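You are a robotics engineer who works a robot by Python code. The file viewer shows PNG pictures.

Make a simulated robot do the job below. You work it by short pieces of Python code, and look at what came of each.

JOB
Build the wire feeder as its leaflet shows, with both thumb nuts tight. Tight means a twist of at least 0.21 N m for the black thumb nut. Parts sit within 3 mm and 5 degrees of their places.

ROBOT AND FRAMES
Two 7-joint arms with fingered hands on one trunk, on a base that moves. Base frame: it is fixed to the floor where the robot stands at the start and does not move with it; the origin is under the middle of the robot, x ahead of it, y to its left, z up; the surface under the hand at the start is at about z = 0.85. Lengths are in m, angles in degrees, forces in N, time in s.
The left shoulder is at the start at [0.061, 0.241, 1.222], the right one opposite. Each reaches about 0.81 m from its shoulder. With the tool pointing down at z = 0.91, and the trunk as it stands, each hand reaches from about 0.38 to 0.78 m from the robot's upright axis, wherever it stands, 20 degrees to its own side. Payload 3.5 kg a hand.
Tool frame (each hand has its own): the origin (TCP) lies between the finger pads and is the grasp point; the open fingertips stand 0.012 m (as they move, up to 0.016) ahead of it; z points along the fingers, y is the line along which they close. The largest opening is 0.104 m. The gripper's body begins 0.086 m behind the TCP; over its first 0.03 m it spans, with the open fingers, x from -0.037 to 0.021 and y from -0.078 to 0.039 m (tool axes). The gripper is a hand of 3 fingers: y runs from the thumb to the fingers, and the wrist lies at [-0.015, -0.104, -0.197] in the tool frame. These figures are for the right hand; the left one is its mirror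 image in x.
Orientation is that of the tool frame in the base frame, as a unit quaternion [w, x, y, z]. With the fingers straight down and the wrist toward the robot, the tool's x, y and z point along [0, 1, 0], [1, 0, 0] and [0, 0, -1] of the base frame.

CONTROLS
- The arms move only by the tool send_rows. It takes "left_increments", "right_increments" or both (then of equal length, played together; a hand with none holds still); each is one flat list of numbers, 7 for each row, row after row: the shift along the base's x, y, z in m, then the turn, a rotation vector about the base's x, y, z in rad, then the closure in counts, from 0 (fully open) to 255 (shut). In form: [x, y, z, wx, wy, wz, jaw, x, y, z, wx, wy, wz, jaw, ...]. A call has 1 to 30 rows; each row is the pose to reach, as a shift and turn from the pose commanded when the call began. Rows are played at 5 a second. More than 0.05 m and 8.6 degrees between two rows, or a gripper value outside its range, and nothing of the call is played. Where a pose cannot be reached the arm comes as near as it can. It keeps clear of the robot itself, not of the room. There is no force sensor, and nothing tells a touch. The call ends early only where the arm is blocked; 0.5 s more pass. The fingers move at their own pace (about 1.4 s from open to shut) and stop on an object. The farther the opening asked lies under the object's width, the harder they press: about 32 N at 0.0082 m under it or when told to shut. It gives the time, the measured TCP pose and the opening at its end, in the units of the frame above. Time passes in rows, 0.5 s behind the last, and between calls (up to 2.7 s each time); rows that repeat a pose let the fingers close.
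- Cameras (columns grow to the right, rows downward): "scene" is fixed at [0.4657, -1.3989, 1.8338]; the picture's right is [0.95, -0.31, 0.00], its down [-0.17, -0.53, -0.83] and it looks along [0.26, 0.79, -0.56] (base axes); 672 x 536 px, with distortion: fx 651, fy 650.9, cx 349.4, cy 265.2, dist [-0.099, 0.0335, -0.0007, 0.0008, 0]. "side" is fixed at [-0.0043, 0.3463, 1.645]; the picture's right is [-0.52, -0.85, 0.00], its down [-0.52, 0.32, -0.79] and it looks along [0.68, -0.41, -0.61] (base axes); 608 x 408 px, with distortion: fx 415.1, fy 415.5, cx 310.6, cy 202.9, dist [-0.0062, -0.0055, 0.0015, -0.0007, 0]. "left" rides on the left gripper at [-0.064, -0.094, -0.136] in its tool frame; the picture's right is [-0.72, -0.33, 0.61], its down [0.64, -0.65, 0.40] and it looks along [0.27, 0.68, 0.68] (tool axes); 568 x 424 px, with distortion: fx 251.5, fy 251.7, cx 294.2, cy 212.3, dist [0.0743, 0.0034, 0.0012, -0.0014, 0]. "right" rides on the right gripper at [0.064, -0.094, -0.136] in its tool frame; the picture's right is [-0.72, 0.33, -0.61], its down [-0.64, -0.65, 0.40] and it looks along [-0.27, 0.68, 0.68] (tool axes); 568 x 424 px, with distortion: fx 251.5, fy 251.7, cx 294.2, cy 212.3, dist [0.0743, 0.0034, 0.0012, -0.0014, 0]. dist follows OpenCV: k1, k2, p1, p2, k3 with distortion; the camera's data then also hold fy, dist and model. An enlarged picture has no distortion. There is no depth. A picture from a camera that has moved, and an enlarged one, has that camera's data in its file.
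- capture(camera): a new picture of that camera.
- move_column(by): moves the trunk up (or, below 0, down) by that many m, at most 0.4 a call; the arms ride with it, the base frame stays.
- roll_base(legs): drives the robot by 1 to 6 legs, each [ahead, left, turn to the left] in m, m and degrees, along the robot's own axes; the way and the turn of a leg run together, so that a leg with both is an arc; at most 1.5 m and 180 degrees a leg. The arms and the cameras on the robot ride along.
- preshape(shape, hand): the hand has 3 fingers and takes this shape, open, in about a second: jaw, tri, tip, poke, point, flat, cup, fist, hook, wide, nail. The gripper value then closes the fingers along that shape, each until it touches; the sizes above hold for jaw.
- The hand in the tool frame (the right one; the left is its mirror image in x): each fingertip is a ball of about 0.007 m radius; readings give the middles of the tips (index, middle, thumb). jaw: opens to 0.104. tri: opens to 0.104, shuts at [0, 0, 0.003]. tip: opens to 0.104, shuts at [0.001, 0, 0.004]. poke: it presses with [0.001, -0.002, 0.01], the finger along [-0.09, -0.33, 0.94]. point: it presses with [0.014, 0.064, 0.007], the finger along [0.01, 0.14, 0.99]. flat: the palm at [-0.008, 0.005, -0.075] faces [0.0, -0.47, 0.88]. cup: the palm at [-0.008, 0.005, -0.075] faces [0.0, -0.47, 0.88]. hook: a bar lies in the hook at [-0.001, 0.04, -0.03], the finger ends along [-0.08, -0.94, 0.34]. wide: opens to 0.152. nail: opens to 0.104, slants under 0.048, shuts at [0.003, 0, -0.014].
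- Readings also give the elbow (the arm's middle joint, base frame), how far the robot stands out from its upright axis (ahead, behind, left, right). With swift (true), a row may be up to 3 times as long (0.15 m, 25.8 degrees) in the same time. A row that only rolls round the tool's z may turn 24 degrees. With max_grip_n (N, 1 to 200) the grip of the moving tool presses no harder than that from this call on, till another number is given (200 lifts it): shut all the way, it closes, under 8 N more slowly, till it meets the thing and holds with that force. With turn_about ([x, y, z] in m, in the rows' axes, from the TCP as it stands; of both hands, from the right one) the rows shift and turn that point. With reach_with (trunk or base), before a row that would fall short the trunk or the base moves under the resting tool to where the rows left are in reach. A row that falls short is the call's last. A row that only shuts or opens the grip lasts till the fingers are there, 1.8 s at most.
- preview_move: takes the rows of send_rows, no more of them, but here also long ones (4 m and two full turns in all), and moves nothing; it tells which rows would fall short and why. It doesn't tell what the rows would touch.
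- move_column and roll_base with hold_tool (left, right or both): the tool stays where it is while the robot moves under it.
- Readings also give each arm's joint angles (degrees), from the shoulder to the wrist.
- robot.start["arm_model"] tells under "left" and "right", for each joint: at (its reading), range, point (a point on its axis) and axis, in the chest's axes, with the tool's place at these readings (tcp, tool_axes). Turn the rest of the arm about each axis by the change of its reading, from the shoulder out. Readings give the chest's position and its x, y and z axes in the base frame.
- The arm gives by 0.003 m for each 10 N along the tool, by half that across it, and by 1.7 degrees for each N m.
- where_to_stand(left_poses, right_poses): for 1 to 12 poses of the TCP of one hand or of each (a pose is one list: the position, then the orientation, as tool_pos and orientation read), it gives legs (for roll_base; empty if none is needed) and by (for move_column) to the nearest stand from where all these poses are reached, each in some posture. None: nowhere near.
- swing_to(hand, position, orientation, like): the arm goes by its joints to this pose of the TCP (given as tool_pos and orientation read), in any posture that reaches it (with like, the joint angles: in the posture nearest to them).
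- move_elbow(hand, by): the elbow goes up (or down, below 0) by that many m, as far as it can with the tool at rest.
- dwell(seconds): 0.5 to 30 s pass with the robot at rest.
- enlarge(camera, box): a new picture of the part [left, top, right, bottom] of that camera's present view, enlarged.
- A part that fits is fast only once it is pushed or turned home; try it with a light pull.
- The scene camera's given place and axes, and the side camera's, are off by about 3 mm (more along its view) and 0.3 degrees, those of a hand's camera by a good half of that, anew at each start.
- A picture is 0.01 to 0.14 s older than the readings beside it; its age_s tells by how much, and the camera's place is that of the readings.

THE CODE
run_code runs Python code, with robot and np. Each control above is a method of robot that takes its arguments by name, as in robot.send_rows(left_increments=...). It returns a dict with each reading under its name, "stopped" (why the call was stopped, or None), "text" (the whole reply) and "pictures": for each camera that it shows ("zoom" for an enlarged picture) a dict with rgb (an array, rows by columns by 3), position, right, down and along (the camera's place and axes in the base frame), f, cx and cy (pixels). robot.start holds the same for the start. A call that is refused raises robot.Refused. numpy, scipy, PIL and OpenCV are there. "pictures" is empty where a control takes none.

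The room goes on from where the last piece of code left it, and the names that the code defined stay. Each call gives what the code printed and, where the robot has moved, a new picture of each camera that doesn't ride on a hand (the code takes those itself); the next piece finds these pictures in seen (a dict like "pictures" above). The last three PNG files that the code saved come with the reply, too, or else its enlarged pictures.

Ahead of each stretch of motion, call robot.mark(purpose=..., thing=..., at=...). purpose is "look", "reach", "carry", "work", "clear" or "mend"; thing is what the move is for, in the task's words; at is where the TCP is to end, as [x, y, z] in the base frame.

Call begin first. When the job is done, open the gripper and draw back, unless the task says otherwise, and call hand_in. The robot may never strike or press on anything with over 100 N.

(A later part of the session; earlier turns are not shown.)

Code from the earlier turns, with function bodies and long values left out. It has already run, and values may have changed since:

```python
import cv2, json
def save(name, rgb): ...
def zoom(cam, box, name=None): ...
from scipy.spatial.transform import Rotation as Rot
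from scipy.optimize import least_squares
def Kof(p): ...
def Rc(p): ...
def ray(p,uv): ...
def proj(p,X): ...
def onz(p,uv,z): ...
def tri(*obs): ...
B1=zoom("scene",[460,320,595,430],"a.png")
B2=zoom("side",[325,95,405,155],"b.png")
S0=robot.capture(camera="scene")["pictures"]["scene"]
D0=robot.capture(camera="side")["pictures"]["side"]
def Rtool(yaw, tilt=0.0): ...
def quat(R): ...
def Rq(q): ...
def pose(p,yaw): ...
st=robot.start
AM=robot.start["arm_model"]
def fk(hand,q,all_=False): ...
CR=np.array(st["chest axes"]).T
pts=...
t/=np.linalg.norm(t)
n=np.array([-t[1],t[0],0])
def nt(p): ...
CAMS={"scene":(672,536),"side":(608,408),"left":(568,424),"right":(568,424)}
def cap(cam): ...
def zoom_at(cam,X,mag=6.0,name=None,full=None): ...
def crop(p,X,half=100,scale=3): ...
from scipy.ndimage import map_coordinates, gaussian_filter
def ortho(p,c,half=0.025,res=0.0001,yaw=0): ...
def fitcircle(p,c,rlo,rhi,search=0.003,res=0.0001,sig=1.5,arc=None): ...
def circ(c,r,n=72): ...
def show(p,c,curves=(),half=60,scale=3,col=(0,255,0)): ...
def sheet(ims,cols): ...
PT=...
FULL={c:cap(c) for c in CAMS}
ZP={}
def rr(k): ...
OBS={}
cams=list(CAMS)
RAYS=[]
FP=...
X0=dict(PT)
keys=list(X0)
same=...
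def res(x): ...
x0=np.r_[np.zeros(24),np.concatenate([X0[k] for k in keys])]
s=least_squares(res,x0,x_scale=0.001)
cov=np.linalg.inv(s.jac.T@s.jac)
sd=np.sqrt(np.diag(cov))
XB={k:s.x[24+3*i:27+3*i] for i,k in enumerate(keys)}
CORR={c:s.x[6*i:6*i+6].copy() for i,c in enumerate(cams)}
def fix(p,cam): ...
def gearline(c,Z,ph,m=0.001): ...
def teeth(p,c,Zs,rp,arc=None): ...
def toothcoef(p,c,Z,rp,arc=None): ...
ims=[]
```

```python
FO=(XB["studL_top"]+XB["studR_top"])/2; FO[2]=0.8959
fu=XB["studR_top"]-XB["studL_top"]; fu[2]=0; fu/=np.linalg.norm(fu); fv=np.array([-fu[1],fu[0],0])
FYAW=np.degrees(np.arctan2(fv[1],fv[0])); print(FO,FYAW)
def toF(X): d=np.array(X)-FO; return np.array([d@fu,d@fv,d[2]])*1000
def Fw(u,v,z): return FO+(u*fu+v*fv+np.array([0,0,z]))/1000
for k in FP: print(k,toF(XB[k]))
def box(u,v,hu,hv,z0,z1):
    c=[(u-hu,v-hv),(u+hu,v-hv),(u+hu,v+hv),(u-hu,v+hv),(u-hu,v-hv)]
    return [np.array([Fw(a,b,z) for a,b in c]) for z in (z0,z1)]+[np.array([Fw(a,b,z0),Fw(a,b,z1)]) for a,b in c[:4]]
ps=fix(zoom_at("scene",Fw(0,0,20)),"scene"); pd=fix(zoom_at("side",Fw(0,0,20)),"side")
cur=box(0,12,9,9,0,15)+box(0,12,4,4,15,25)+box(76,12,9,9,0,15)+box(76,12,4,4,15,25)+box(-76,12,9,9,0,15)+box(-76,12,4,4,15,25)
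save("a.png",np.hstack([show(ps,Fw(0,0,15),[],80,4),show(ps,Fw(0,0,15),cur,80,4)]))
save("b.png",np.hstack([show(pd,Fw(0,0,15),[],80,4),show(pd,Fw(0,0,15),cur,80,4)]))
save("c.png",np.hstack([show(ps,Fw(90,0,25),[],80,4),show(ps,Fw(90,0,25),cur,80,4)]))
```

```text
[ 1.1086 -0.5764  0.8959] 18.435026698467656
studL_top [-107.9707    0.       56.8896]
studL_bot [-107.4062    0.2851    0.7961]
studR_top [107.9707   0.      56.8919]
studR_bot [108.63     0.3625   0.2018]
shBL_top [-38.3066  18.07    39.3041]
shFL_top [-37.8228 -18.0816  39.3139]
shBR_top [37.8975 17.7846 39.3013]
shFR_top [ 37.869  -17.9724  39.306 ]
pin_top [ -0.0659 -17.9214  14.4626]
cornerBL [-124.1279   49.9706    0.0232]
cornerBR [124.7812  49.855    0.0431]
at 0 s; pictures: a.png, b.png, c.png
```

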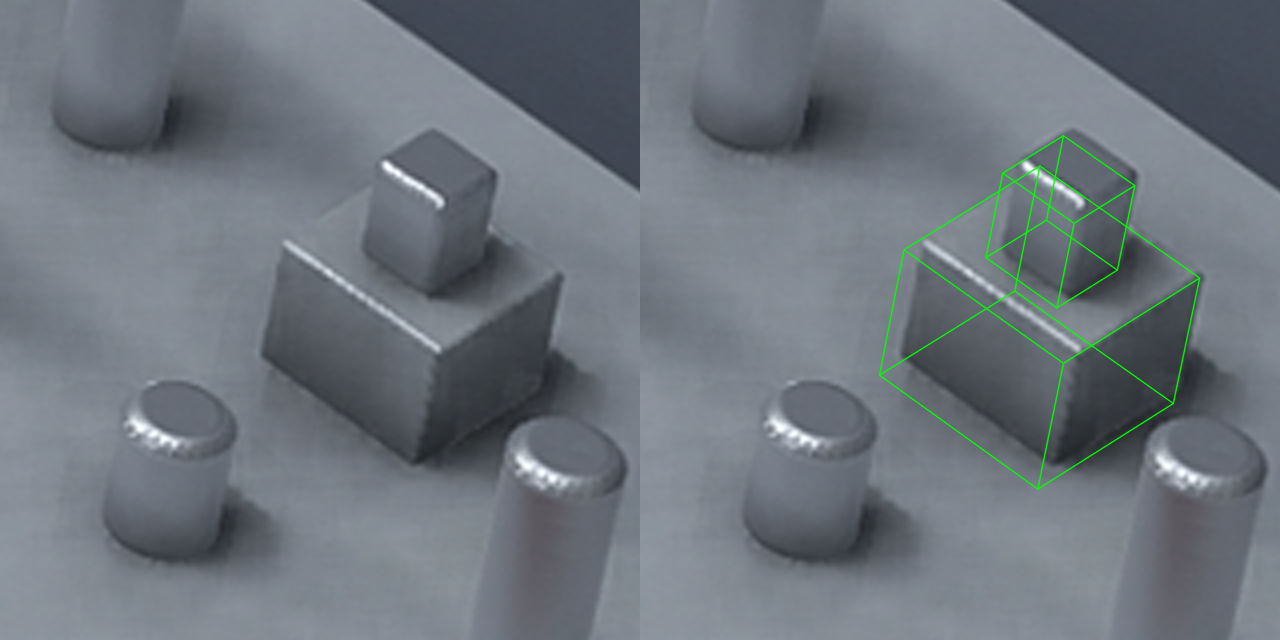

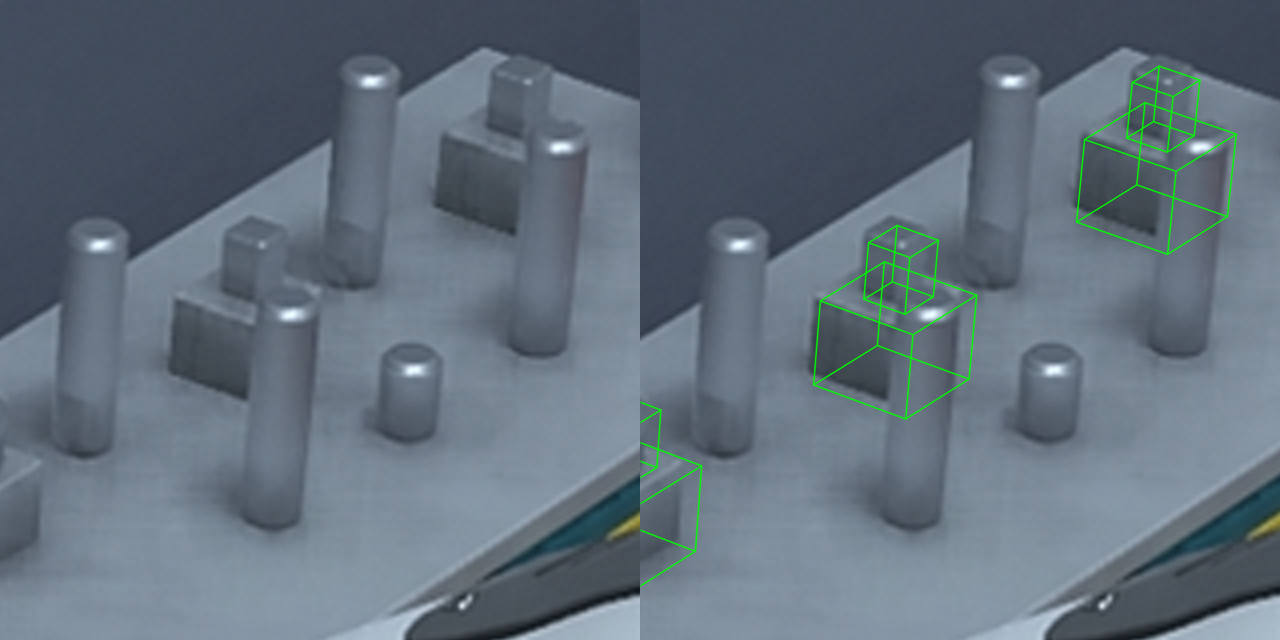

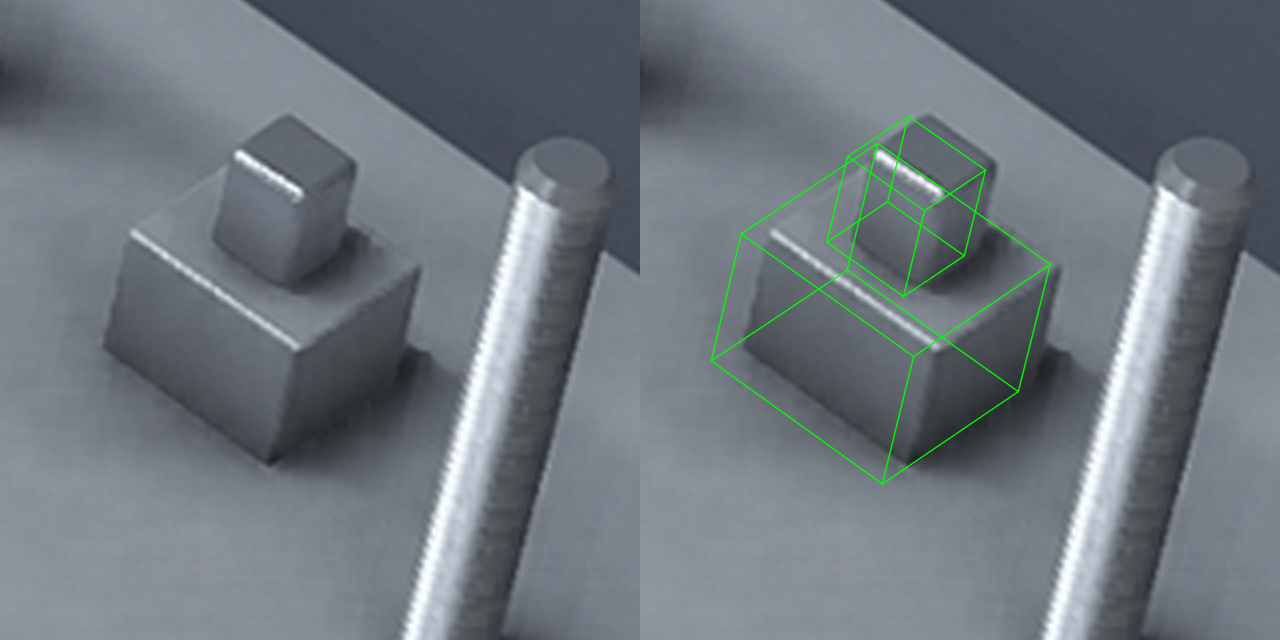

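```python
def Rz(a): return Rot.from_euler("z",a,degrees=True).as_matrix()
def chest_for(x,y,h,dz=0): return np.array([x,y,0])+Rz(h)@np.array([0.0418,0.0,1.2241+dz]), Rz(h)@CR
_ax={h:[np.array(a)/np.linalg.norm(a) for a in AM[h]["axis"]] for h in AM}
def rod(a,t):
    K=np.array([[0,-a[2],a[1]],[a[2],0,-a[0]],[-a[1],a[0],0]]); return np.eye(3)+np.sin(t)*K+(1-np.cos(t))*K@K
def fkj(hand,q):
    m=AM[hand]; R=np.eye(3); t=np.zeros(3); ps=[];axs=[]
    for i in range(7):
        a=_ax[hand][i]; p=np.array(m["point"][i]); ps.append(R@p+t); axs.append(R@a)
        Ri=rod(a,np.radians(q[i]-m["at"][i])); t=R@(p-Ri@p)+t; R=R@Ri
    P=R@np.array(m["tcp"])+t; RR=R@np.array(m["tool_axes"]).T
    ps=np.array(ps);axs=np.array(axs)
    J=np.vstack([np.cross(axs,P-ps).T,axs.T])
    return P,RR,ps,J
LO=np.array(AM["right"]["range"])[:,0]; HI=np.array(AM["right"]["range"])[:,1]
def ik(P,R,ch,q0,hand="right",it=60,ez=None):
    c,Rch=ch; Pt=Rch.T@(np.array(P)-c); Rt=Rch.T@R; q=np.array(q0,float)
    for _ in range(it):
        p,r,ps,J=fkj(hand,q)
        e=np.r_[Pt-p,0.3*Rot.from_matrix(Rt@r.T).as_rotvec()]; J=J.copy(); J[3:]*=0.3
        if ez is not None:
            Je=np.zeros(7); Je[:3]=(Rch@np.cross(J[3:,:3].T/0.3,ps[3]-ps[:3]).T)[2]
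            e=np.r_[e,0.05*(ez-(c+Rch@ps[3])[2])]; J=np.vstack([J,0.05*Je])
        free=np.ones(7,bool)
        for _ in range(3):
            Jf=J*free; dq=np.degrees(Jf.T@np.linalg.solve(Jf@Jf.T+1e-5*np.eye(len(e)),e))
            bad=((q<=LO+1e-6)&(dq<0))|((q>=HI-1e-6)&(dq>0))
            if not bad.any(): break
            free&=~bad
        m=np.abs(dq).max()
        if m>15: dq*=15/m
        q=np.clip(q+dq,LO,HI)
        if m<0.02: break
    p,r,ps,J=fkj(hand,q)
    err=np.linalg.norm(Pt-p)+0.1*np.linalg.norm(Rot.from_matrix(Rt@r.T).as_rotvec())
    return q,err,(Rch@ps.T).T+c
def W(nn,tt): return nn*n[:2]+tt*t[:2]
def yawrange(P,ch,ez=1.1,verbose=False):
    sh=ch[0]+ch[1]@np.array([0.02,-0.2405,0]); y0=np.degrees(np.arctan2(P[1]-sh[1],P[0]-sh[0]))
    q0,e,_=ik(P,Rtool(y0),ch,[45,40,-20,70,30,-60,30],ez=ez,it=100)
    if e>0.004: return None
    out=[]
    for sgn in(-1,1):
        q=q0;y=y0
        while abs(y-y0)<200:
            q2,e,_=ik(P,Rtool(y+sgn*10),ch,q)
            if e>0.002 or q2[3]<22: break
            q=q2;y+=sgn*10
        out.append(round(y))
    return round(y0),out,np.round(q0).astype(int)
for nn,tt,hh in ((0.125,0.62,62),(0.125,0.70,62),(0.125,0.66,77),(0.125,0.75,77),(0.125,0.55,47)):
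    ch=chest_for(*W(nn,tt),hh); print("stand",nn,tt,hh,W(nn,tt))
    for k,Pp in (("pin",Fw(0,-18,5)),("studL",Fw(-108,0,50)),("studR",Fw(108,0,50)),("brass",XB["brass"]),("sp2",XB["sp2"]),("grey2",XB["grey2"]),("gearA",XB["gearA"])):
        print("  ",k,yawrange(Pp,ch))
```

```text
stand 0.125 0.62 62 [ 0.3014 -0.5561]
   pin (3, [-97, 83], array([-21,  62,  34,  86,  40, -64,  46]))
   studL (15, [-85, 105], array([  4,  65,  16,  90,  40, -73,  41]))
   studR (-6, [-76, 54], array([-15,  62,  48,  71,  39, -70,  30]))
   brass (79, [-61, 199], array([ 68,  35, -81, 104,  35, -66,  58]))
   sp2 (67, [-13, 127], array([ 68,  29, -65,  73,  42, -61,  38]))
   grey2 (75, [45, 95], array([ 69,   4, -52,  41,  36, -54,  17]))
   gearA None
stand 0.125 0.7 62 [ 0.3248 -0.6325]
   pin (12, [-88, 102], array([-10,  65,  20,  90,  40, -65,  48]))
   studL (23, [-77, 103], array([ 22,  64,  -4,  89,  40, -73,  41]))
   studR (1, [-89, 71], array([-13,  63,  39,  81,  40, -71,  36]))
   brass (83, [-7, 163], array([ 71,  21, -79,  84,  40, -61,  47]))
   sp2 (71, [31, 91], array([ 69,   6, -43,  41,  31, -57,  15]))
   grey2 None
   gearA None
stand 0.125 0.66 77 [ 0.3131 -0.5943]
   pin (1, [-109, 91], array([-46,  49,  61,  92,  39, -66,  49]))
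   studL (13, [-107, 113], array([-34,  57,  54,  97,  40, -74,  45]))
   studR (-9, [-89, 51], array([-41,  50,  76,  77,  40, -71,  34]))
   brass (81, [-49, 281], array([ 60,  50, -72, 111,  33, -68,  61]))
   sp2 (68, [-22, 148], array([ 60,  47, -57,  83,  40, -63,  44]))
   grey2 (76, [16, 116], array([ 68,  27, -61,  58,  43, -56,  31]))
   gearA None
stand 0.125 0.75 77 [ 0.3395 -0.6803]
   pin (10, [-110, 110], array([-40,  54,  52,  97,  38, -67,  51]))
   studL (22, [-98, 122], array([-19,  62,  38,  97,  40, -74,  45]))
   studR (0, [-100, 80], array([-41,  51,  68,  88,  40, -73,  40]))
   brass (85, [-15, 175], array([ 67,  36, -74,  90,  39, -62,  50]))
   sp2 (73, [23, 113], array([ 67,  27, -52,  55,  40, -58,  27]))
   grey2 None
   gearA None
stand 0.125 0.55 47 [ 0.2808 -0.4891]
   pin (3, [-67, 63], array([ 25,  64,  -9,  72,  41, -61,  37]))
   studL (13, [-67, 73], array([ 42,  58, -19,  76,  39, -70,  33]))
   studR (-6, [-56, 24], array([ 40,  56,  14,  51,  26, -68,  14]))
   brass (74, [-66, 194], array([ 71,  26, -86, 103,  35, -66,  57]))
   sp2 (63, [-7, 113], array([ 70,  17, -69,  68,  42, -60,  35]))
   grey2 (71, [41, 81], array([ 68, -10, -45,  35,  28, -54,  11]))
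   gearA None
at 0 s; pictures: none, as the robot has not moved
```

```python
MAT=0.8673
G0=dict(white=[0.628,-0.226,0.882],green=[0.677,0.154,0.882],blue=[0.490,0.237,0.882])
ims=[]
for k,cam in (("white","right"),("white","side"),("green","right"),("green","side"),("blue","left"),("blue","scene")):
    p=fix(zoom_at(cam,G0[k],mag=5),cam); ZP[k,cam]=p
    ims.append(cv2.putText(ortho(p,G0[k],0.04,0.0002),k+" "+cam,(5,20),0,0.6,(255,255,0),1))
save("a.png",sheet(ims,3))
p=fix(zoom_at("right",XB["brass"],mag=3),"right"); save("b.png",ortho(p,[0.631,-0.143,MAT+0.008],0.07,0.0002))
p=fix(zoom_at("side",[0.594,0.047,0.875],mag=4),"side"); save("c.png",ortho(p,[0.594,0.047,MAT+0.008],0.15,0.0003))
def arcleg(D,th):
    h=np.radians(th)/2; k=h/np.sin(h) if abs(h)>1e-6 else 1
    d=k*(Rz(-th/2)@np.r_[D,0])[:2]; return [float(d[0]),float(d[1]),float(th)]
STF=np.r_[W(0.125,0.63),68.0]
leg=arcleg(STF[:2],68); print(STF,leg)
pos=np.zeros(2)
for i in range(20):
    h=68*(i+.5)/20; pos=pos+(Rz(h)@np.r_[leg[0],leg[1],0])[:2]/20; h=68*(i+1)/20
    if i%2: print(round(h),nt(pos),"Lfing",nt(pos+(Rz(h)@[0.46,0.29,0])[:2]),"Rfing",nt(pos+(Rz(h)@[0.62,-0.134,0])[:2]),"Relb",nt(pos+(Rz(h)@[0.337,-0.312,0])[:2]))
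```

```text
[ 0.3043 -0.5656 68.    ] [-0.06793648905485968, -0.6781903874762456, 68.0]
7 [-0.023  0.064] Lfing [ 0.482 -0.139] Rfing [0.564 0.307] Relb [0.253 0.431]
14 [-0.037  0.131] Lfing [ 0.439 -0.131] Rfing [0.573 0.302] Relb [0.28  0.463]
20 [-0.044  0.199] Lfing [ 0.398 -0.118] Rfing [0.582 0.296] Relb [0.31 0.49]
27 [-0.043  0.267] Lfing [ 0.359 -0.1  ] Rfing [0.591 0.289] Relb [0.344 0.514]
34 [-0.034  0.334] Lfing [ 0.322 -0.077] Rfing [0.598 0.282] Relb [0.379 0.534]
41 [-0.017  0.4  ] Lfing [ 0.288 -0.051] Rfing [0.605 0.273] Relb [0.417 0.55 ]
48 [0.008 0.464] Lfing [ 0.257 -0.02 ] Rfing [0.61  0.264] Relb [0.457 0.561]
54 [0.04  0.524] Lfing [0.23  0.014] Rfing [0.615 0.254] Relb [0.498 0.567]
61 [0.08  0.579] Lfing [0.208 0.051] Rfing [0.618 0.244] Relb [0.539 0.569]
68 [0.125 0.63 ] Lfing [0.19 0.09] Rfing [0.62  0.233] Relb [0.58  0.565]
at 0 s; pictures: a.png, b.png, c.png
```

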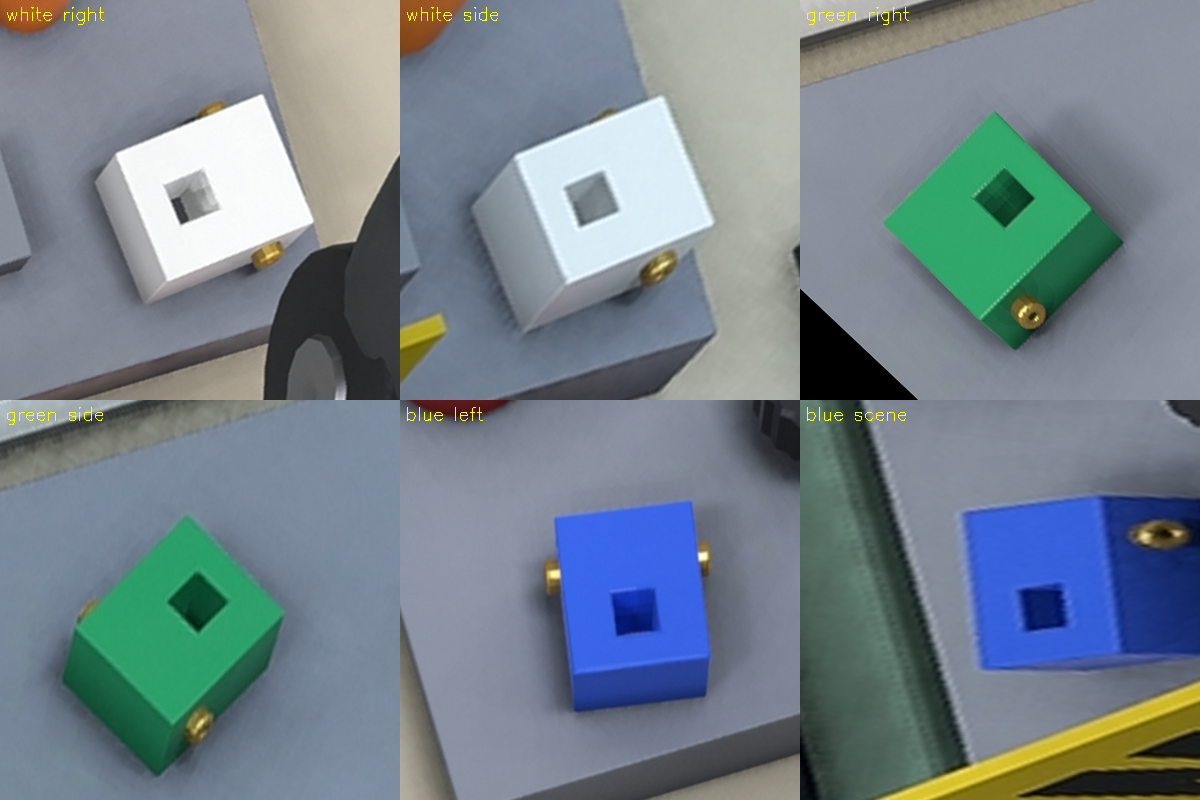

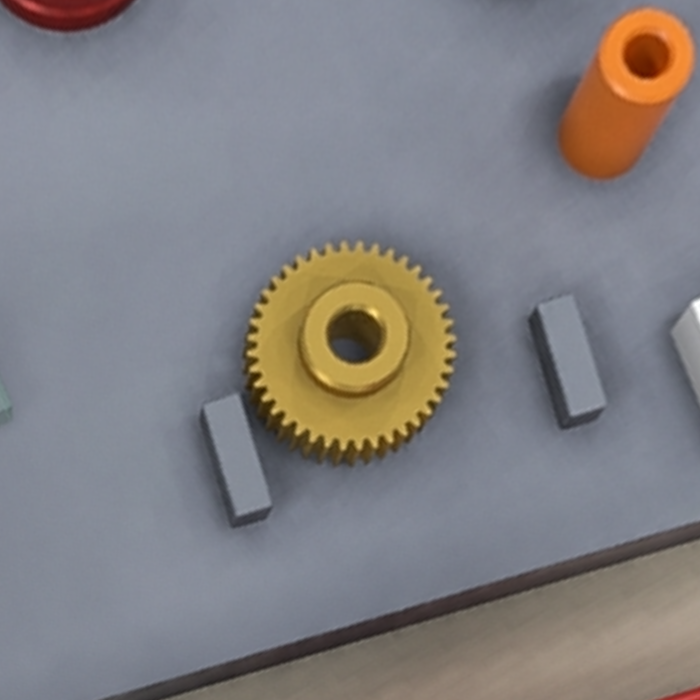

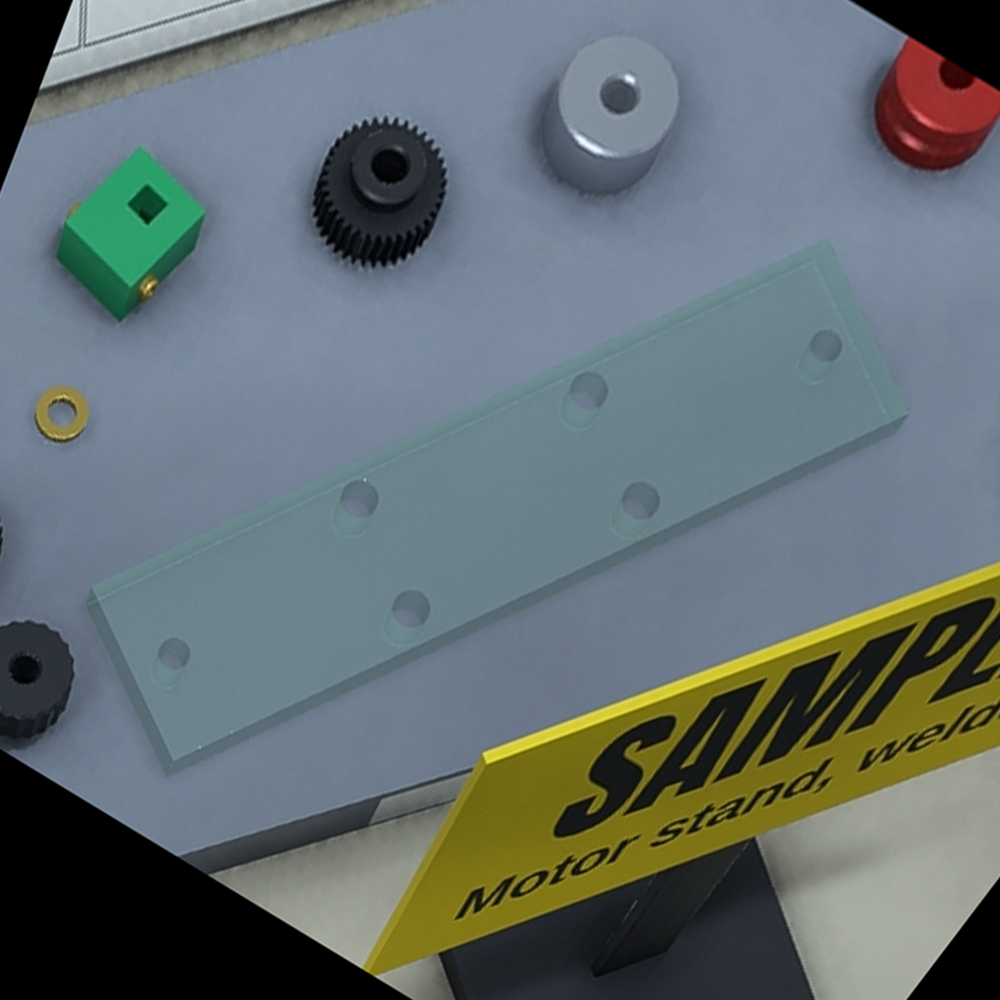

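```python
LOG=[]
def brief(r):
    R=Rq(r["right_orientation"]); yaw=np.degrees(np.arctan2(R[1,1],R[0,1]))
    print("t",r["t"],"stop",r["stopped"],"tcp",r["right_tool_pos"],"yaw %.2f"%yaw,"z-ax",R[:2,2].round(4),"w",r["right_width"],"elbow",r["right_elbow"],"q",r["right_joint angles"],"base",r["robot x, y, heading"],"chest",r["chest position"])
robot.mark(purpose="reach",thing="brass gear",at=[0.631,-0.143,0.883])
r=robot.roll_base(legs=[leg]); print(r["text"]); LOG.append(r)
r=robot.preshape(shape="tip",hand="right"); print(r["text"]); LAST=r
p=cap("right"); save("a.png",p["rgb"]); print({k:v for k,v in p.items() if k!="rgb"})
```

```text
t: 3.8
left_tool_pos: [0.1676, -0.0846, 1.0223]
left_orientation: [0.001, 0.189, 0.982, -0.001]
left_width: 0.1039
left_shape: jaw
left_fingertips: [[-0.0057, 0.0579, 0.0039], [0.0109, 0.0594, 0.0034], [0.0005, -0.0591, 0.0025]]
left_joint angles: [21.4, 48.5, 1.3, 143.8, 47.2, -106.5, 38.4]
left_elbow: [-0.0796, -0.2533, 1.0363]
right_tool_pos: [0.6283, -0.0941, 1.1309]
right_orientation: [0.001, 0.189, 0.982, 0.0]
right_width: 0.1036
right_shape: jaw
right_fingertips: [[0.0057, 0.0583, 0.0029], [-0.0106, 0.0597, 0.004], [0.0, -0.0592, 0.0024]]
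right_joint angles: [73.4, 16.8, -35.6, 101.8, 33.1, -115.0, 41.8]
right_elbow: [0.716, -0.3585, 1.127]
trunk travel left (down, up): [-0.318, 0.436]
robot x, y, heading: [0.2985, -0.5559, 68.3]
stands out: [0.627, 0.24, 0.544, 0.381]
chest position: [0.3165, -0.519, 1.2235]
chest axes: [[0.3691, 0.9224, -0.1133], [-0.9284, 0.3715, -0.0005], [0.0416, 0.1053, 0.9936]]
cut short: leg 1
t: 4.7
left_tool_pos: [0.1685, -0.0846, 1.024]
left_orientation: [0.0, 0.189, 0.982, -0.001]
left_width: 0.1039
left_shape: jaw
left_fingertips: [[-0.0057, 0.0579, 0.0039], [0.0109, 0.0594, 0.0034], [0.0005, -0.0591, 0.0025]]
left_joint angles: [21.4, 48.5, 1.3, 143.8, 47.2, -106.5, 38.4]
left_elbow: [-0.0796, -0.2533, 1.0363]
right_tool_pos: [0.6304, -0.0949, 1.1319]
right_orientation: [0.0, 0.189, 0.982, 0.0]
right_width: 0.1031
right_shape: tip
right_fingertips: [[0.0014, 0.0575, 0.0034], [-0.0094, -0.0029, -0.0414], [0.0, -0.0592, 0.0024]]
right_joint angles: [73.4, 16.9, -35.6, 101.8, 33.1, -115.0, 41.8]
right_elbow: [0.7171, -0.3592, 1.1293]
trunk travel left (down, up): [-0.318, 0.436]
robot x, y, heading: [0.2989, -0.5562, 68.3]
stands out: [0.618, 0.24, 0.544, 0.381]
chest position: [0.3169, -0.5173, 1.2232]
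chest axes: [[0.3689, 0.9225, -0.1132], [-0.9285, 0.3713, 0.0], [0.0421, 0.1051, 0.9936]]
{'position': array([ 0.535 , -0.1579,  1.2663]), 'right': array([0.7884, 0.0344, 0.6142]), 'down': array([ 0.352 , -0.844 , -0.4047]), 'along': array([ 0.5045,  0.5353, -0.6774]), 'f': 251.5, 'cx': 294.2, 'cy': 212.3, 'fy': 251.7, 'dist': array([ 0.0743,  0.0034,  0.0012, -0.0014,  0.    ]), 'model': 'radial', 'age_s': 0.041}
at 5 s; pictures: scene, side, a.png
```

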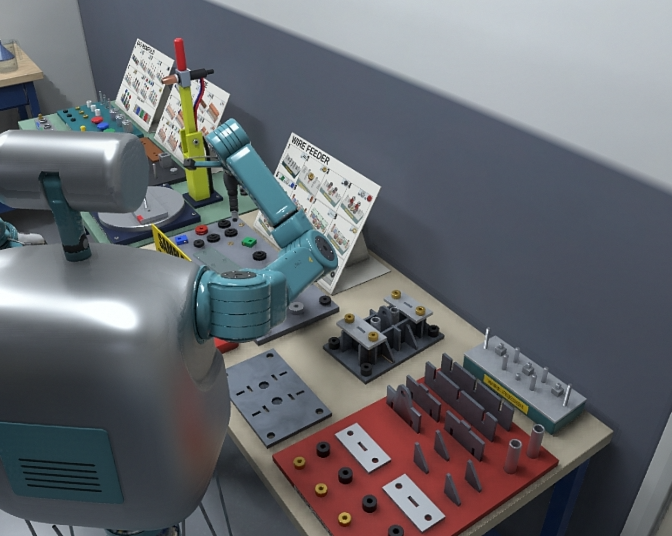

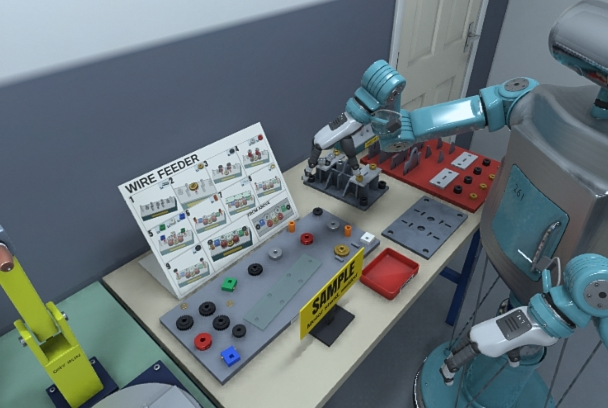

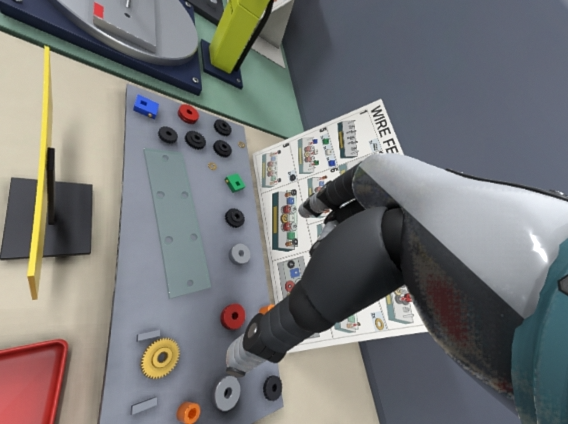

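```python
print({k:v for k,v in LOG[0].items() if k not in("pictures","text")})
Za=zoom("side",[430,120,608,400],"a.png")
Zb=zoom("scene",[130,300,330,536],"b.png")
print(nt(LAST["robot x, y, heading"][:2]))
```

```text
{'stopped': None, 't': 3.8, 'left_tool_pos': [0.1676, -0.0846, 1.0223], 'left_orientation': [0.001, 0.189, 0.982, -0.001], 'left_width': 0.1039, 'left_shape': 'jaw', 'left_fingertips': [[-0.0057, 0.0579, 0.0039], [0.0109, 0.0594, 0.0034], [0.0005, -0.0591, 0.0025]], 'left_joint angles': [21.4, 48.5, 1.3, 143.8, 47.2, -106.5, 38.4], 'left_elbow': [-0.0796, -0.2533, 1.0363], 'right_tool_pos': [0.6283, -0.0941, 1.1309], 'right_orientation': [0.001, 0.189, 0.982, 0.0], 'right_width': 0.1036, 'right_shape': 'jaw', 'right_fingertips': [[0.0057, 0.0583, 0.0029], [-0.0106, 0.0597, 0.004], [0.0, -0.0592, 0.0024]], 'right_joint angles': [73.4, 16.8, -35.6, 101.8, 33.1, -115.0, 41.8], 'right_elbow': [0.716, -0.3585, 1.127], 'trunk travel left (down, up)': [-0.318, 0.436], 'robot x, y, heading': [0.2985, -0.5559, 68.3], 'stands out': [0.627, 0.24, 0.544, 0.381], 'chest position': [0.3165, -0.519, 1.2235], 'chest axes': [[0.3691, 0.9224, -0.1133], [-0.9284, 0.3715, -0.0005], [0.0416, 0.1053, 0.9936]], 'cut short': 'leg 1'}
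[0.123 0.619]
at 5 s; pictures: a.png, b.png
```

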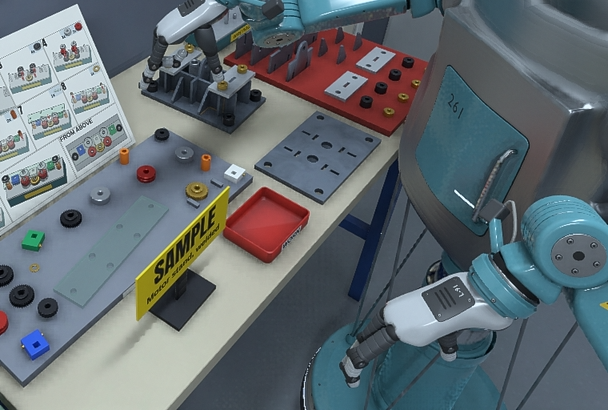

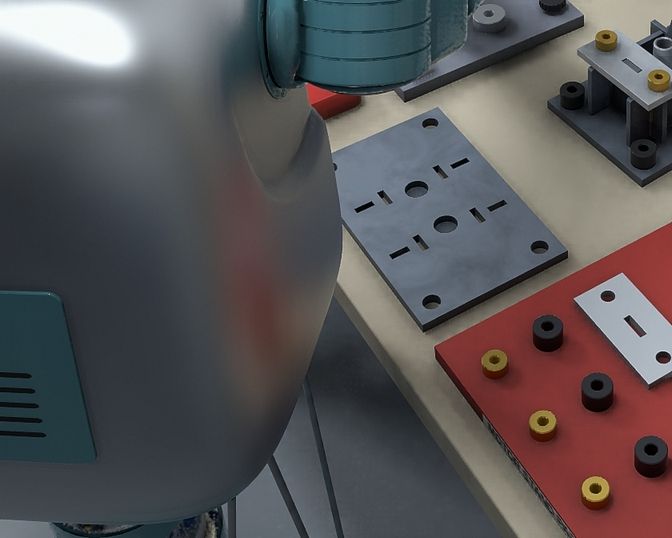

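```python
def att(p,uv,tt):
    v=ray(p,uv); o=np.array(p["position"]); s=(tt-o[:2]@t[:2])/(v[:2]@t[:2]); X=o+s*v; return np.r_[nt(X),round(X[2],3)]
za=fix(Za,"side"); zb=fix(Zb,"scene")
for uv in ((440,40),(415,100),(399,160),(405,195),(430,235)):
    print("side",uv,att(za,uv,0.55),att(za,uv,0.65))
for uv in ((333,150),(341,240),(325,320),(300,400),(265,470)):
    print("scene",uv,att(zb,uv,0.65),att(zb,uv,0.75))
print("edge",nt(onz(zb,(338,283),0.855)),nt(onz(zb,(520,536),0.855)),nt(onz(za,(130,408),0.855)),nt(onz(za,(390,140),0.855)))
```

```text
side (440, 40) [0.297 0.55  1.191] [0.319 0.65  1.14 ]
side (415, 100) [0.304 0.55  1.077] [0.327 0.65  1.013]
side (399, 160) [0.298 0.55  0.952] [0.321 0.65  0.874]
side (405, 195) [0.269 0.55  0.886] [0.289 0.65  0.8  ]
side (430, 235) [0.208 0.55  0.827] [0.22  0.65  0.734]
scene (333, 150) [0.342 0.65  1.044] [0.305 0.75  1.14 ]
scene (341, 240) [0.338 0.65  0.945] [0.3   0.75  1.053]
scene (325, 320) [0.313 0.65  0.862] [0.278 0.75  0.98 ]
scene (300, 400) [0.278 0.65  0.781] [0.248 0.75  0.909]
scene (265, 470) [0.236 0.65  0.716] [0.211 0.75  0.852]
edge [0.343 0.612] [0.343 0.916] [ 0.383 -0.046] [0.367 0.722]
at 5 s; pictures: none, as the robot has not moved
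```

```python
r=robot.capture(camera="right"); print([k for k in r if k!="pictures"], r["text"])
V1=r["pictures"]["right"]
def fixh(p,d):
    # hand-eye correction d (6) in the camera's own axes
    q=dict(p); R=Rc(p).T; q["position"]=np.array(p["position"])+R@d[:3]; R2=R@Rot.from_rotvec(d[3:]).as_matrix()
    q["right"],q["down"],q["along"]=R2.T; return q
R0=Rc(FULL["right"]); HE=np.r_[R0@CORR["right"][:3],R0@CORR["right"][3:]]
VIEWS=[dict(p=FULL["right"],obs={})]
for (k,cam),c in OBS.items():
    if cam=="right":
        v=c-FULL[cam]["position"]; VIEWS[0]["obs"][k]=R0@v/np.linalg.norm(v)
def measure(keys_,XX,search=0.004,name="a.png",store=True):
    full=cap("right"); f=fixh(full,HE); ims=[]; obs={}; out={}
    for k in keys_:
        u,v=proj(f,XX[k])
        if not(10<u<558 and 10<v<414): continue
        p=fixh(zoom_at("right",XX[k],full=f),HE)
        c,r_,s_=fitcircle(p,XX[k],*rr(k),search=search)
        v=c-p["position"]; obs[k]=Rc(p)@v/np.linalg.norm(v); out[k]=c
        print(k,(c-XX[k])[:2]*1000,round(r_*1000,2),round(s_,2))
        o=ortho(p,c,0.0125,0.000125).copy(); cv2.circle(o,(int(99.5*16),int(99.5*16)),int(r_/0.000125*16),(0,255,0),1,cv2.LINE_AA,4)
        ims.append(cv2.putText(o,k,(2,12),0,0.45,(255,255,0),1))
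    if name and ims: save(name,sheet(ims,min(7,len(ims))))
    if store: VIEWS.append(dict(p=full,obs=obs))
    return out
m=measure([k for k in PT if k not in("sp2",)],XB)
```

```text
['stopped', 'text', 'taken'] taken
brass [-0.175  1.975] 6.0 1.12
red1 [-0.225  1.775] 6.02 0.69
grey1 [-0.575  2.15 ] 6.05 0.83
grey2 [0.075 1.6  ] 5.98 0.72
nut1 [-0.925  2.025] 4.98 0.57
gearA [0.275 1.525] 5.8 0.53
gearB [0.775 1.375] 5.85 0.62
gearC [0.85 1.2 ] 5.78 0.59
gearD [1.025 1.45 ] 5.82 0.6
nut2 [1.175 1.3  ] 4.9 0.62
wash1 [0.85 1.35] 7.9 0.85
wash2 [0.925 1.6  ] 7.95 0.78
red2 [1.35  1.325] 6.0 0.7
at 5 s; pictures: a.png
```

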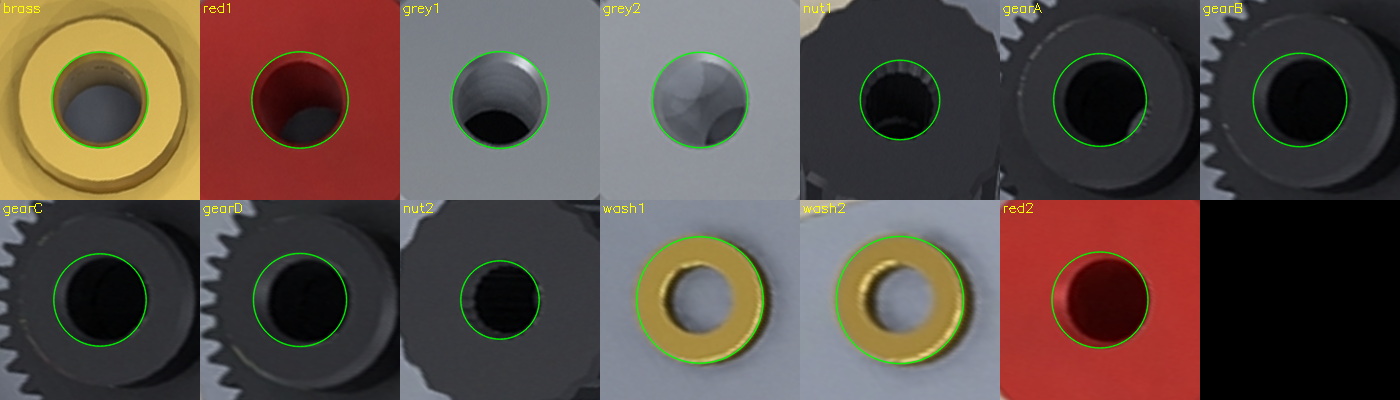

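```python
RAY0=[x for x in RAYS if x[1]!="right"]
def BA(verbose=True):
    global HE,XB,CORR,VP
    keys=list(XB); fc=["scene","side","left"]; nv=len(VIEWS)
    def unpack(x): return {c:x[6*i:6*i+6] for i,c in enumerate(fc)},x[18:24],x[24:24+6*nv].reshape(nv,6),{k:x[24+6*nv+3*i:27+6*nv+3*i] for i,k in enumerate(keys)}
    def res(x):
        C,he,vn,X=unpack(x); r=[]
        RR={c:Rot.from_rotvec(C[c][3:]).as_matrix() for c in fc}
        for k,cam,v,s in RAY0: r.append(np.cross(X[k]-FULL[cam]["position"]-C[cam][:3],RR[cam]@v)/s)
        for V,d in zip(VIEWS,vn):
            q=fixh(V["p"],he+d); R=Rc(q).T
            for k,v in V["obs"].items(): r.append(np.cross(X[k]-q["position"],R@v)/0.00015)
            r.append(d[:3]/0.0006); r.append(d[3:]/np.radians(0.08))
        for c in fc:
            f=1 if c!="left" else 0.65
            r.append(C[c][:3]/(0.003*f)); r.append(C[c][3:]/np.radians(0.3*f))
        r.append(he[:3]/0.0018); r.append(he[3:]/np.radians(0.18))
        for g in same:
            m=np.mean([X[k][2] for k in g]); r.append(np.array([(X[k][2]-m)/0.0001 for k in g]))
        return np.concatenate(r)
    x0=np.r_[np.concatenate([CORR[c] for c in fc]),HE,np.zeros(6*nv),np.concatenate([XB[k] for k in keys])]
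    s=least_squares(res,x0,x_scale=0.001,max_nfev=12)
    C,HE,VP,XB=unpack(s.x); CORR.update(C); sd=np.sqrt(np.diag(np.linalg.inv(s.jac.T@s.jac)))
    if verbose:
        print("HE",HE[:3]*1000,np.degrees(HE[3:]),"sd",sd[18:21]*1000,"rms",np.sqrt(np.mean(s.fun**2)))
        print("view noise",VP[:,:3].std(0)*1000,np.degrees(VP[:,3:].std(0)))
        for k in("brass","pin_top"): i=keys.index(k); print(k,XB[k],sd[24+6*nv+3*i:27+6*nv+3*i]*1000)
BA()
CMD=dict(p=np.array([0.6293,-0.0945,1.1312]),yaw=68.25,jaw=0.0)
def jaw_for(w): return float(np.clip(255*(1-w/0.104),0,255))
def plan(wps,v=0.04,w=7.5,blend=0.04,ease=True):
    # wps: dicts p, yaw, jaw, v (m a row), each optional
    cur=dict(CMD); S=[np.r_[cur["p"],cur["yaw"],cur["jaw"]]]; V=[]
    for wp in wps:
        cur.update({k:x for k,x in wp.items() if k!="v"}); S.append(np.r_[cur["p"],cur["yaw"],cur["jaw"]]); V.append(wp.get("v",v))
    S=np.array(S,float); D=[];DV=[]
    L=[np.linalg.norm(S[i+1,:3]-S[i,:3]) for i in range(len(V))]
    a=S[0]
    for i in range(len(V)):
        last=i==len(V)-1
        b=0 if last or min(L[i],L[i+1])<1e-6 else min(blend,0.45*L[i],0.45*L[i+1])
        e=S[i+1] if b==0 else S[i+1]+(S[i]-S[i+1])*b/L[i]
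        for s_ in np.linspace(0,1,60,endpoint=False): D.append(a+(e-a)*s_); DV.append(V[i])
        a=e
        if b>0:
            f=S[i+1]+(S[i+2]-S[i+1])*b/L[i+1]
            for s_ in np.linspace(0,1,30,endpoint=False): D.append((1-s_)**2*e+2*s_*(1-s_)*S[i+1]+s_**2*f); DV.append(V[i]+(V[i+1]-V[i])*s_)
            a=f
    D.append(S[-1]); D=np.array(D); d=np.diff(D,axis=0)
    dt=np.maximum.reduce([np.linalg.norm(d[:,:3],axis=1)/np.array(DV),np.abs(d[:,3])/w,np.abs(d[:,4])/60,np.full(len(d),1e-9)])
    T=np.r_[0,np.cumsum(dt)]; tot=T[-1]
    if ease and tot>2:
        N=int(np.ceil(tot+1.4)); wt=np.ones(N); wt[0]=0.45; wt[-1]=0.35; wt[-2]=0.8
    else: N=max(1,int(np.ceil(tot-1e-6))); wt=np.ones(N)
    ts=np.cumsum(wt)/wt.sum()*tot
    return np.array([np.interp(ts,T,D[:,j]) for j in range(5)]).T
def flat(rows):
    out=[]
    for x in rows: out+=[float(a) for a in list(x[:3]-CMD["p"])+[0,0,np.radians(x[3]-CMD["yaw"]),np.clip(x[4],0,255)]]
    return out
def play(rows,check=True,quiet=False,**kw):
    global LAST
    for i in range(0,len(rows),30):
        ch=rows[i:i+30]
        if check:
            pv=robot.preview_move(right_increments=flat(ch))
            if "every row is in reach" not in pv["text"]: print("PREVIEW:",pv["text"]); raise RuntimeError("short")
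        r=robot.send_rows(right_increments=flat(ch),**kw); LAST=r; LOG.append({k:v for k,v in r.items() if k!="pictures"})
        CMD.update(p=ch[-1][:3].copy(),yaw=float(ch[-1][3]),jaw=float(ch[-1][4]))
        extra=[l for l in r["text"].split("\n") if l.split(":")[0] not in KNOWN]
        if extra: print("EXTRA",extra)
        if not quiet: brief(r); print("   cmd",CMD["p"],round(CMD["yaw"],2),"rows",len(ch),"read-cmd",(np.array(r["right_tool_pos"])-CMD["p"])*1000,"tips",r["right_fingertips"])
        if r["stopped"]: raise RuntimeError("stopped "+str(r["stopped"]))
    return r
KNOWN=set(l.split(":")[0] for l in LAST["text"].split("\n"))
def go(*wps,v=0.04,w=7.5,blend=0.04,**kw): return play(plan(wps,v,w,blend),**kw)
g=XB["brass"]
robot.mark(purpose="reach",thing="brass gear",at=[float(g[0]),float(g[1]),0.883])
go(dict(p=[g[0],g[1],0.98],yaw=52,jaw=jaw_for(0.06)),dict(p=[g[0],g[1],0.925],v=0.025))
p=cap("right"); save("a.png",p["rgb"])
```

```text
HE [ 0.2684 -0.8111 -2.0015] [-0.0016 -0.2568 -0.1388] sd [1.0725 0.9515 1.0433] rms 0.30618854381157906
view noise [0.2464 0.0275 0.3784] [0.0091 0.0004 0.0281]
brass [ 0.6302 -0.1421  0.8813] [0.8694 0.8176 1.5441]
pin_top [ 1.0908 -0.5806  0.9091] [1.7152 1.6263 1.8227]
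EXTRA ["right joints allow a turn about the tool's z of: [100.0, -230.0]"]
t 6.9 stop None tcp [0.6328, -0.1412, 0.9252] yaw 51.93 z-ax [-0.0019  0.0007] w 0.0582 elbow [0.7503, -0.4442, 1.0472] q [53.1, 30.5, -56.8, 112.5, 20.6, -100.2, 72.1] base [0.2989, -0.5562, 68.3] chest [0.3169, -0.5174, 1.2236]
   cmd [ 0.6302 -0.1421  0.925 ] 52.0 rows 8 read-cmd [2.5896 0.8754 0.2   ] tips [[-0.0004, 0.0369, 0.0042], [-0.0093, -0.0038, -0.0466], [-0.0004, -0.0389, 0.003]]
at 7 s; pictures: scene, side, a.png
```

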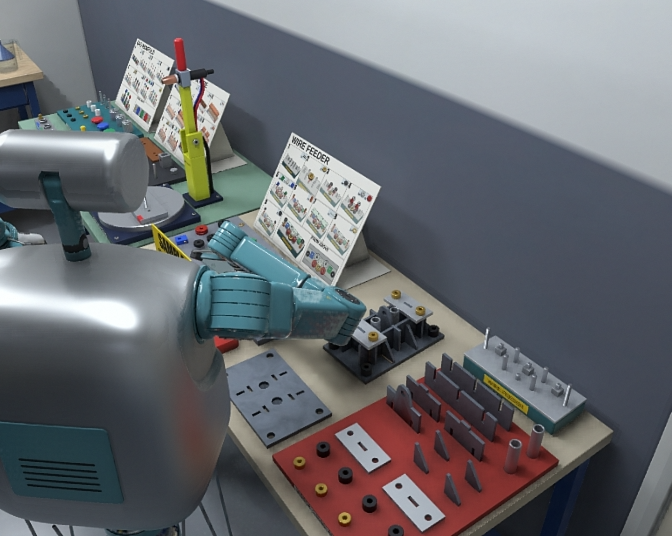

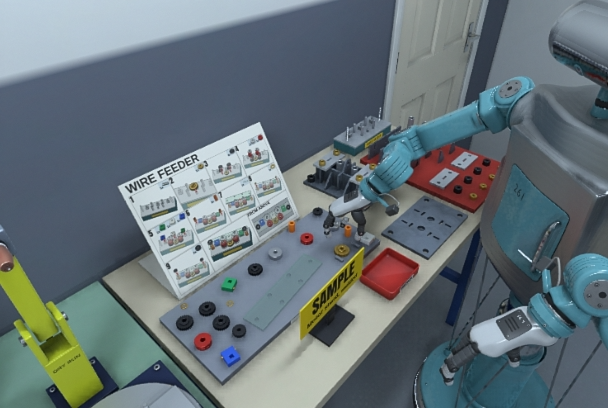

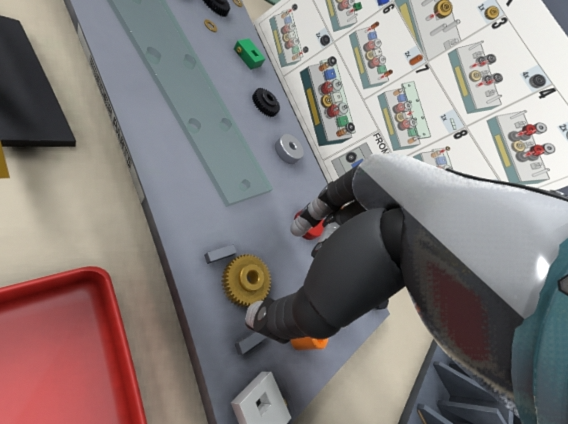

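```python
m=measure(["brass","grey2","gearA","wash1"],XB,name=None); BA()
PAIRS=[]
def addpair():
    p=cap("right"); Rt=Rq(LAST["right_orientation"]); PAIRS.append((Rt.T@(p["position"]-np.array(LAST["right_tool_pos"])),Rc(p)@Rt)); return p
p=addpair(); print(PAIRS[-1])
Rt0=Rq(st["right_orientation"]); PAIRS.append((Rt0.T@(FULL["right"]["position"]-np.array(st["right_tool_pos"])),Rc(FULL["right"])@Rt0)); print(PAIRS[-1])
Rt0=Rq([0.0, 0.189, 0.982, 0.0]); PAIRS.append((Rt0.T@(V1["position"]-np.array([0.6304,-0.0949,1.1319])),Rc(V1)@Rt0)); print(PAIRS[-1])
def toolpose(p):
    # the tool's pose that belongs to a raw hand-camera picture
    pt=np.mean([a for a,b in PAIRS],0); M=Rot.from_matrix([b for a,b in PAIRS]).mean().as_matrix()
    Rt=Rc(p).T@M; return p["position"]-Rt@pt,Rt
TP,TR=toolpose(p); print(TP,TR)
def ball(p,c,r=0.007):
    v=c-p["position"]; v/=np.linalg.norm(v); a=np.cross(v,[0,0,1.]); a/=np.linalg.norm(a); b=np.cross(v,a); th=np.linspace(0,2*np.pi,60)
    return c+r*(np.cos(th)[:,None]*a+np.sin(th)[:,None]*b)
tips=[TP+TR@np.array(x) for x in LAST["right_fingertips"]]
ims=[]
for i in (0,2):
    z=fixh(zoom_at("right",tips[i]),HE); ims.append(show(z,tips[i],[ball(z,tips[i])],130,2))
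z=fix(zoom_at("side",TP),"side"); ims.append(show(z,TP,[ball(z,x) for x in tips],130,2))
save("a.png",np.hstack(ims))
a=fix(zoom("scene",[320,275,450,385],"b.png"),"scene"); b=fix(zoom("side",[295,135,395,215],"c.png"),"side")
print("sample nuts",tri((fix(S0,"scene"),(396,292)),(fix(D0,"side"),(321,162))),tri((fix(S0,"scene"),(349,316)),(fix(D0,"side"),(356,175))))
```

```text
brass [-0.075 -1.225] 6.0 0.77
grey2 [-0.875 -2.3  ] 6.02 0.83
gearA [-0.575 -2.95 ] 5.93 0.75
wash1 [-0.1   -2.775] 7.92 0.91
HE [ 0.0324 -1.1697 -2.1218] [-0.0074 -0.2004 -0.1581] sd [1.0286 0.9086 1.0347] rms 0.3234206429102184
view noise [0.246  0.3885 0.368 ] [0.0306 0.0345 0.027 ]
brass [ 0.6305 -0.1423  0.8808] [0.8177 0.7615 1.4766]
pin_top [ 1.0915 -0.5812  0.9087] [1.6276 1.5447 1.7695]
(array([ 0.0637, -0.0967, -0.135 ]), array([[-0.7193,  0.3275, -0.6127],
       [-0.6406, -0.6539,  0.4025],
       [-0.2688,  0.6819,  0.6801]]))
(array([ 0.0621, -0.0954, -0.1352]), array([[-0.72  ,  0.3256, -0.6128],
       [-0.6401, -0.6528,  0.4051],
       [-0.2682,  0.684 ,  0.6785]]))
(array([ 0.0652, -0.0939, -0.1344]), array([[-0.7193,  0.3246, -0.6142],
       [-0.6401, -0.6531,  0.4047],
       [-0.2698,  0.6843,  0.6774]]))
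[ 0.6318 -0.1424  0.9252] [[-0.7875  0.6162 -0.0031]
 [ 0.6163  0.7874 -0.0012]
 [ 0.0017 -0.0029 -1.    ]]
sample nuts (array([ 0.9417, -0.2744,  0.939 ]), array([0.0002, 0.0002])) (array([ 0.8142, -0.3225,  0.9409]), array([0.0045, 0.0045]))
at 7 s; pictures: a.png, b.png, c.png
```

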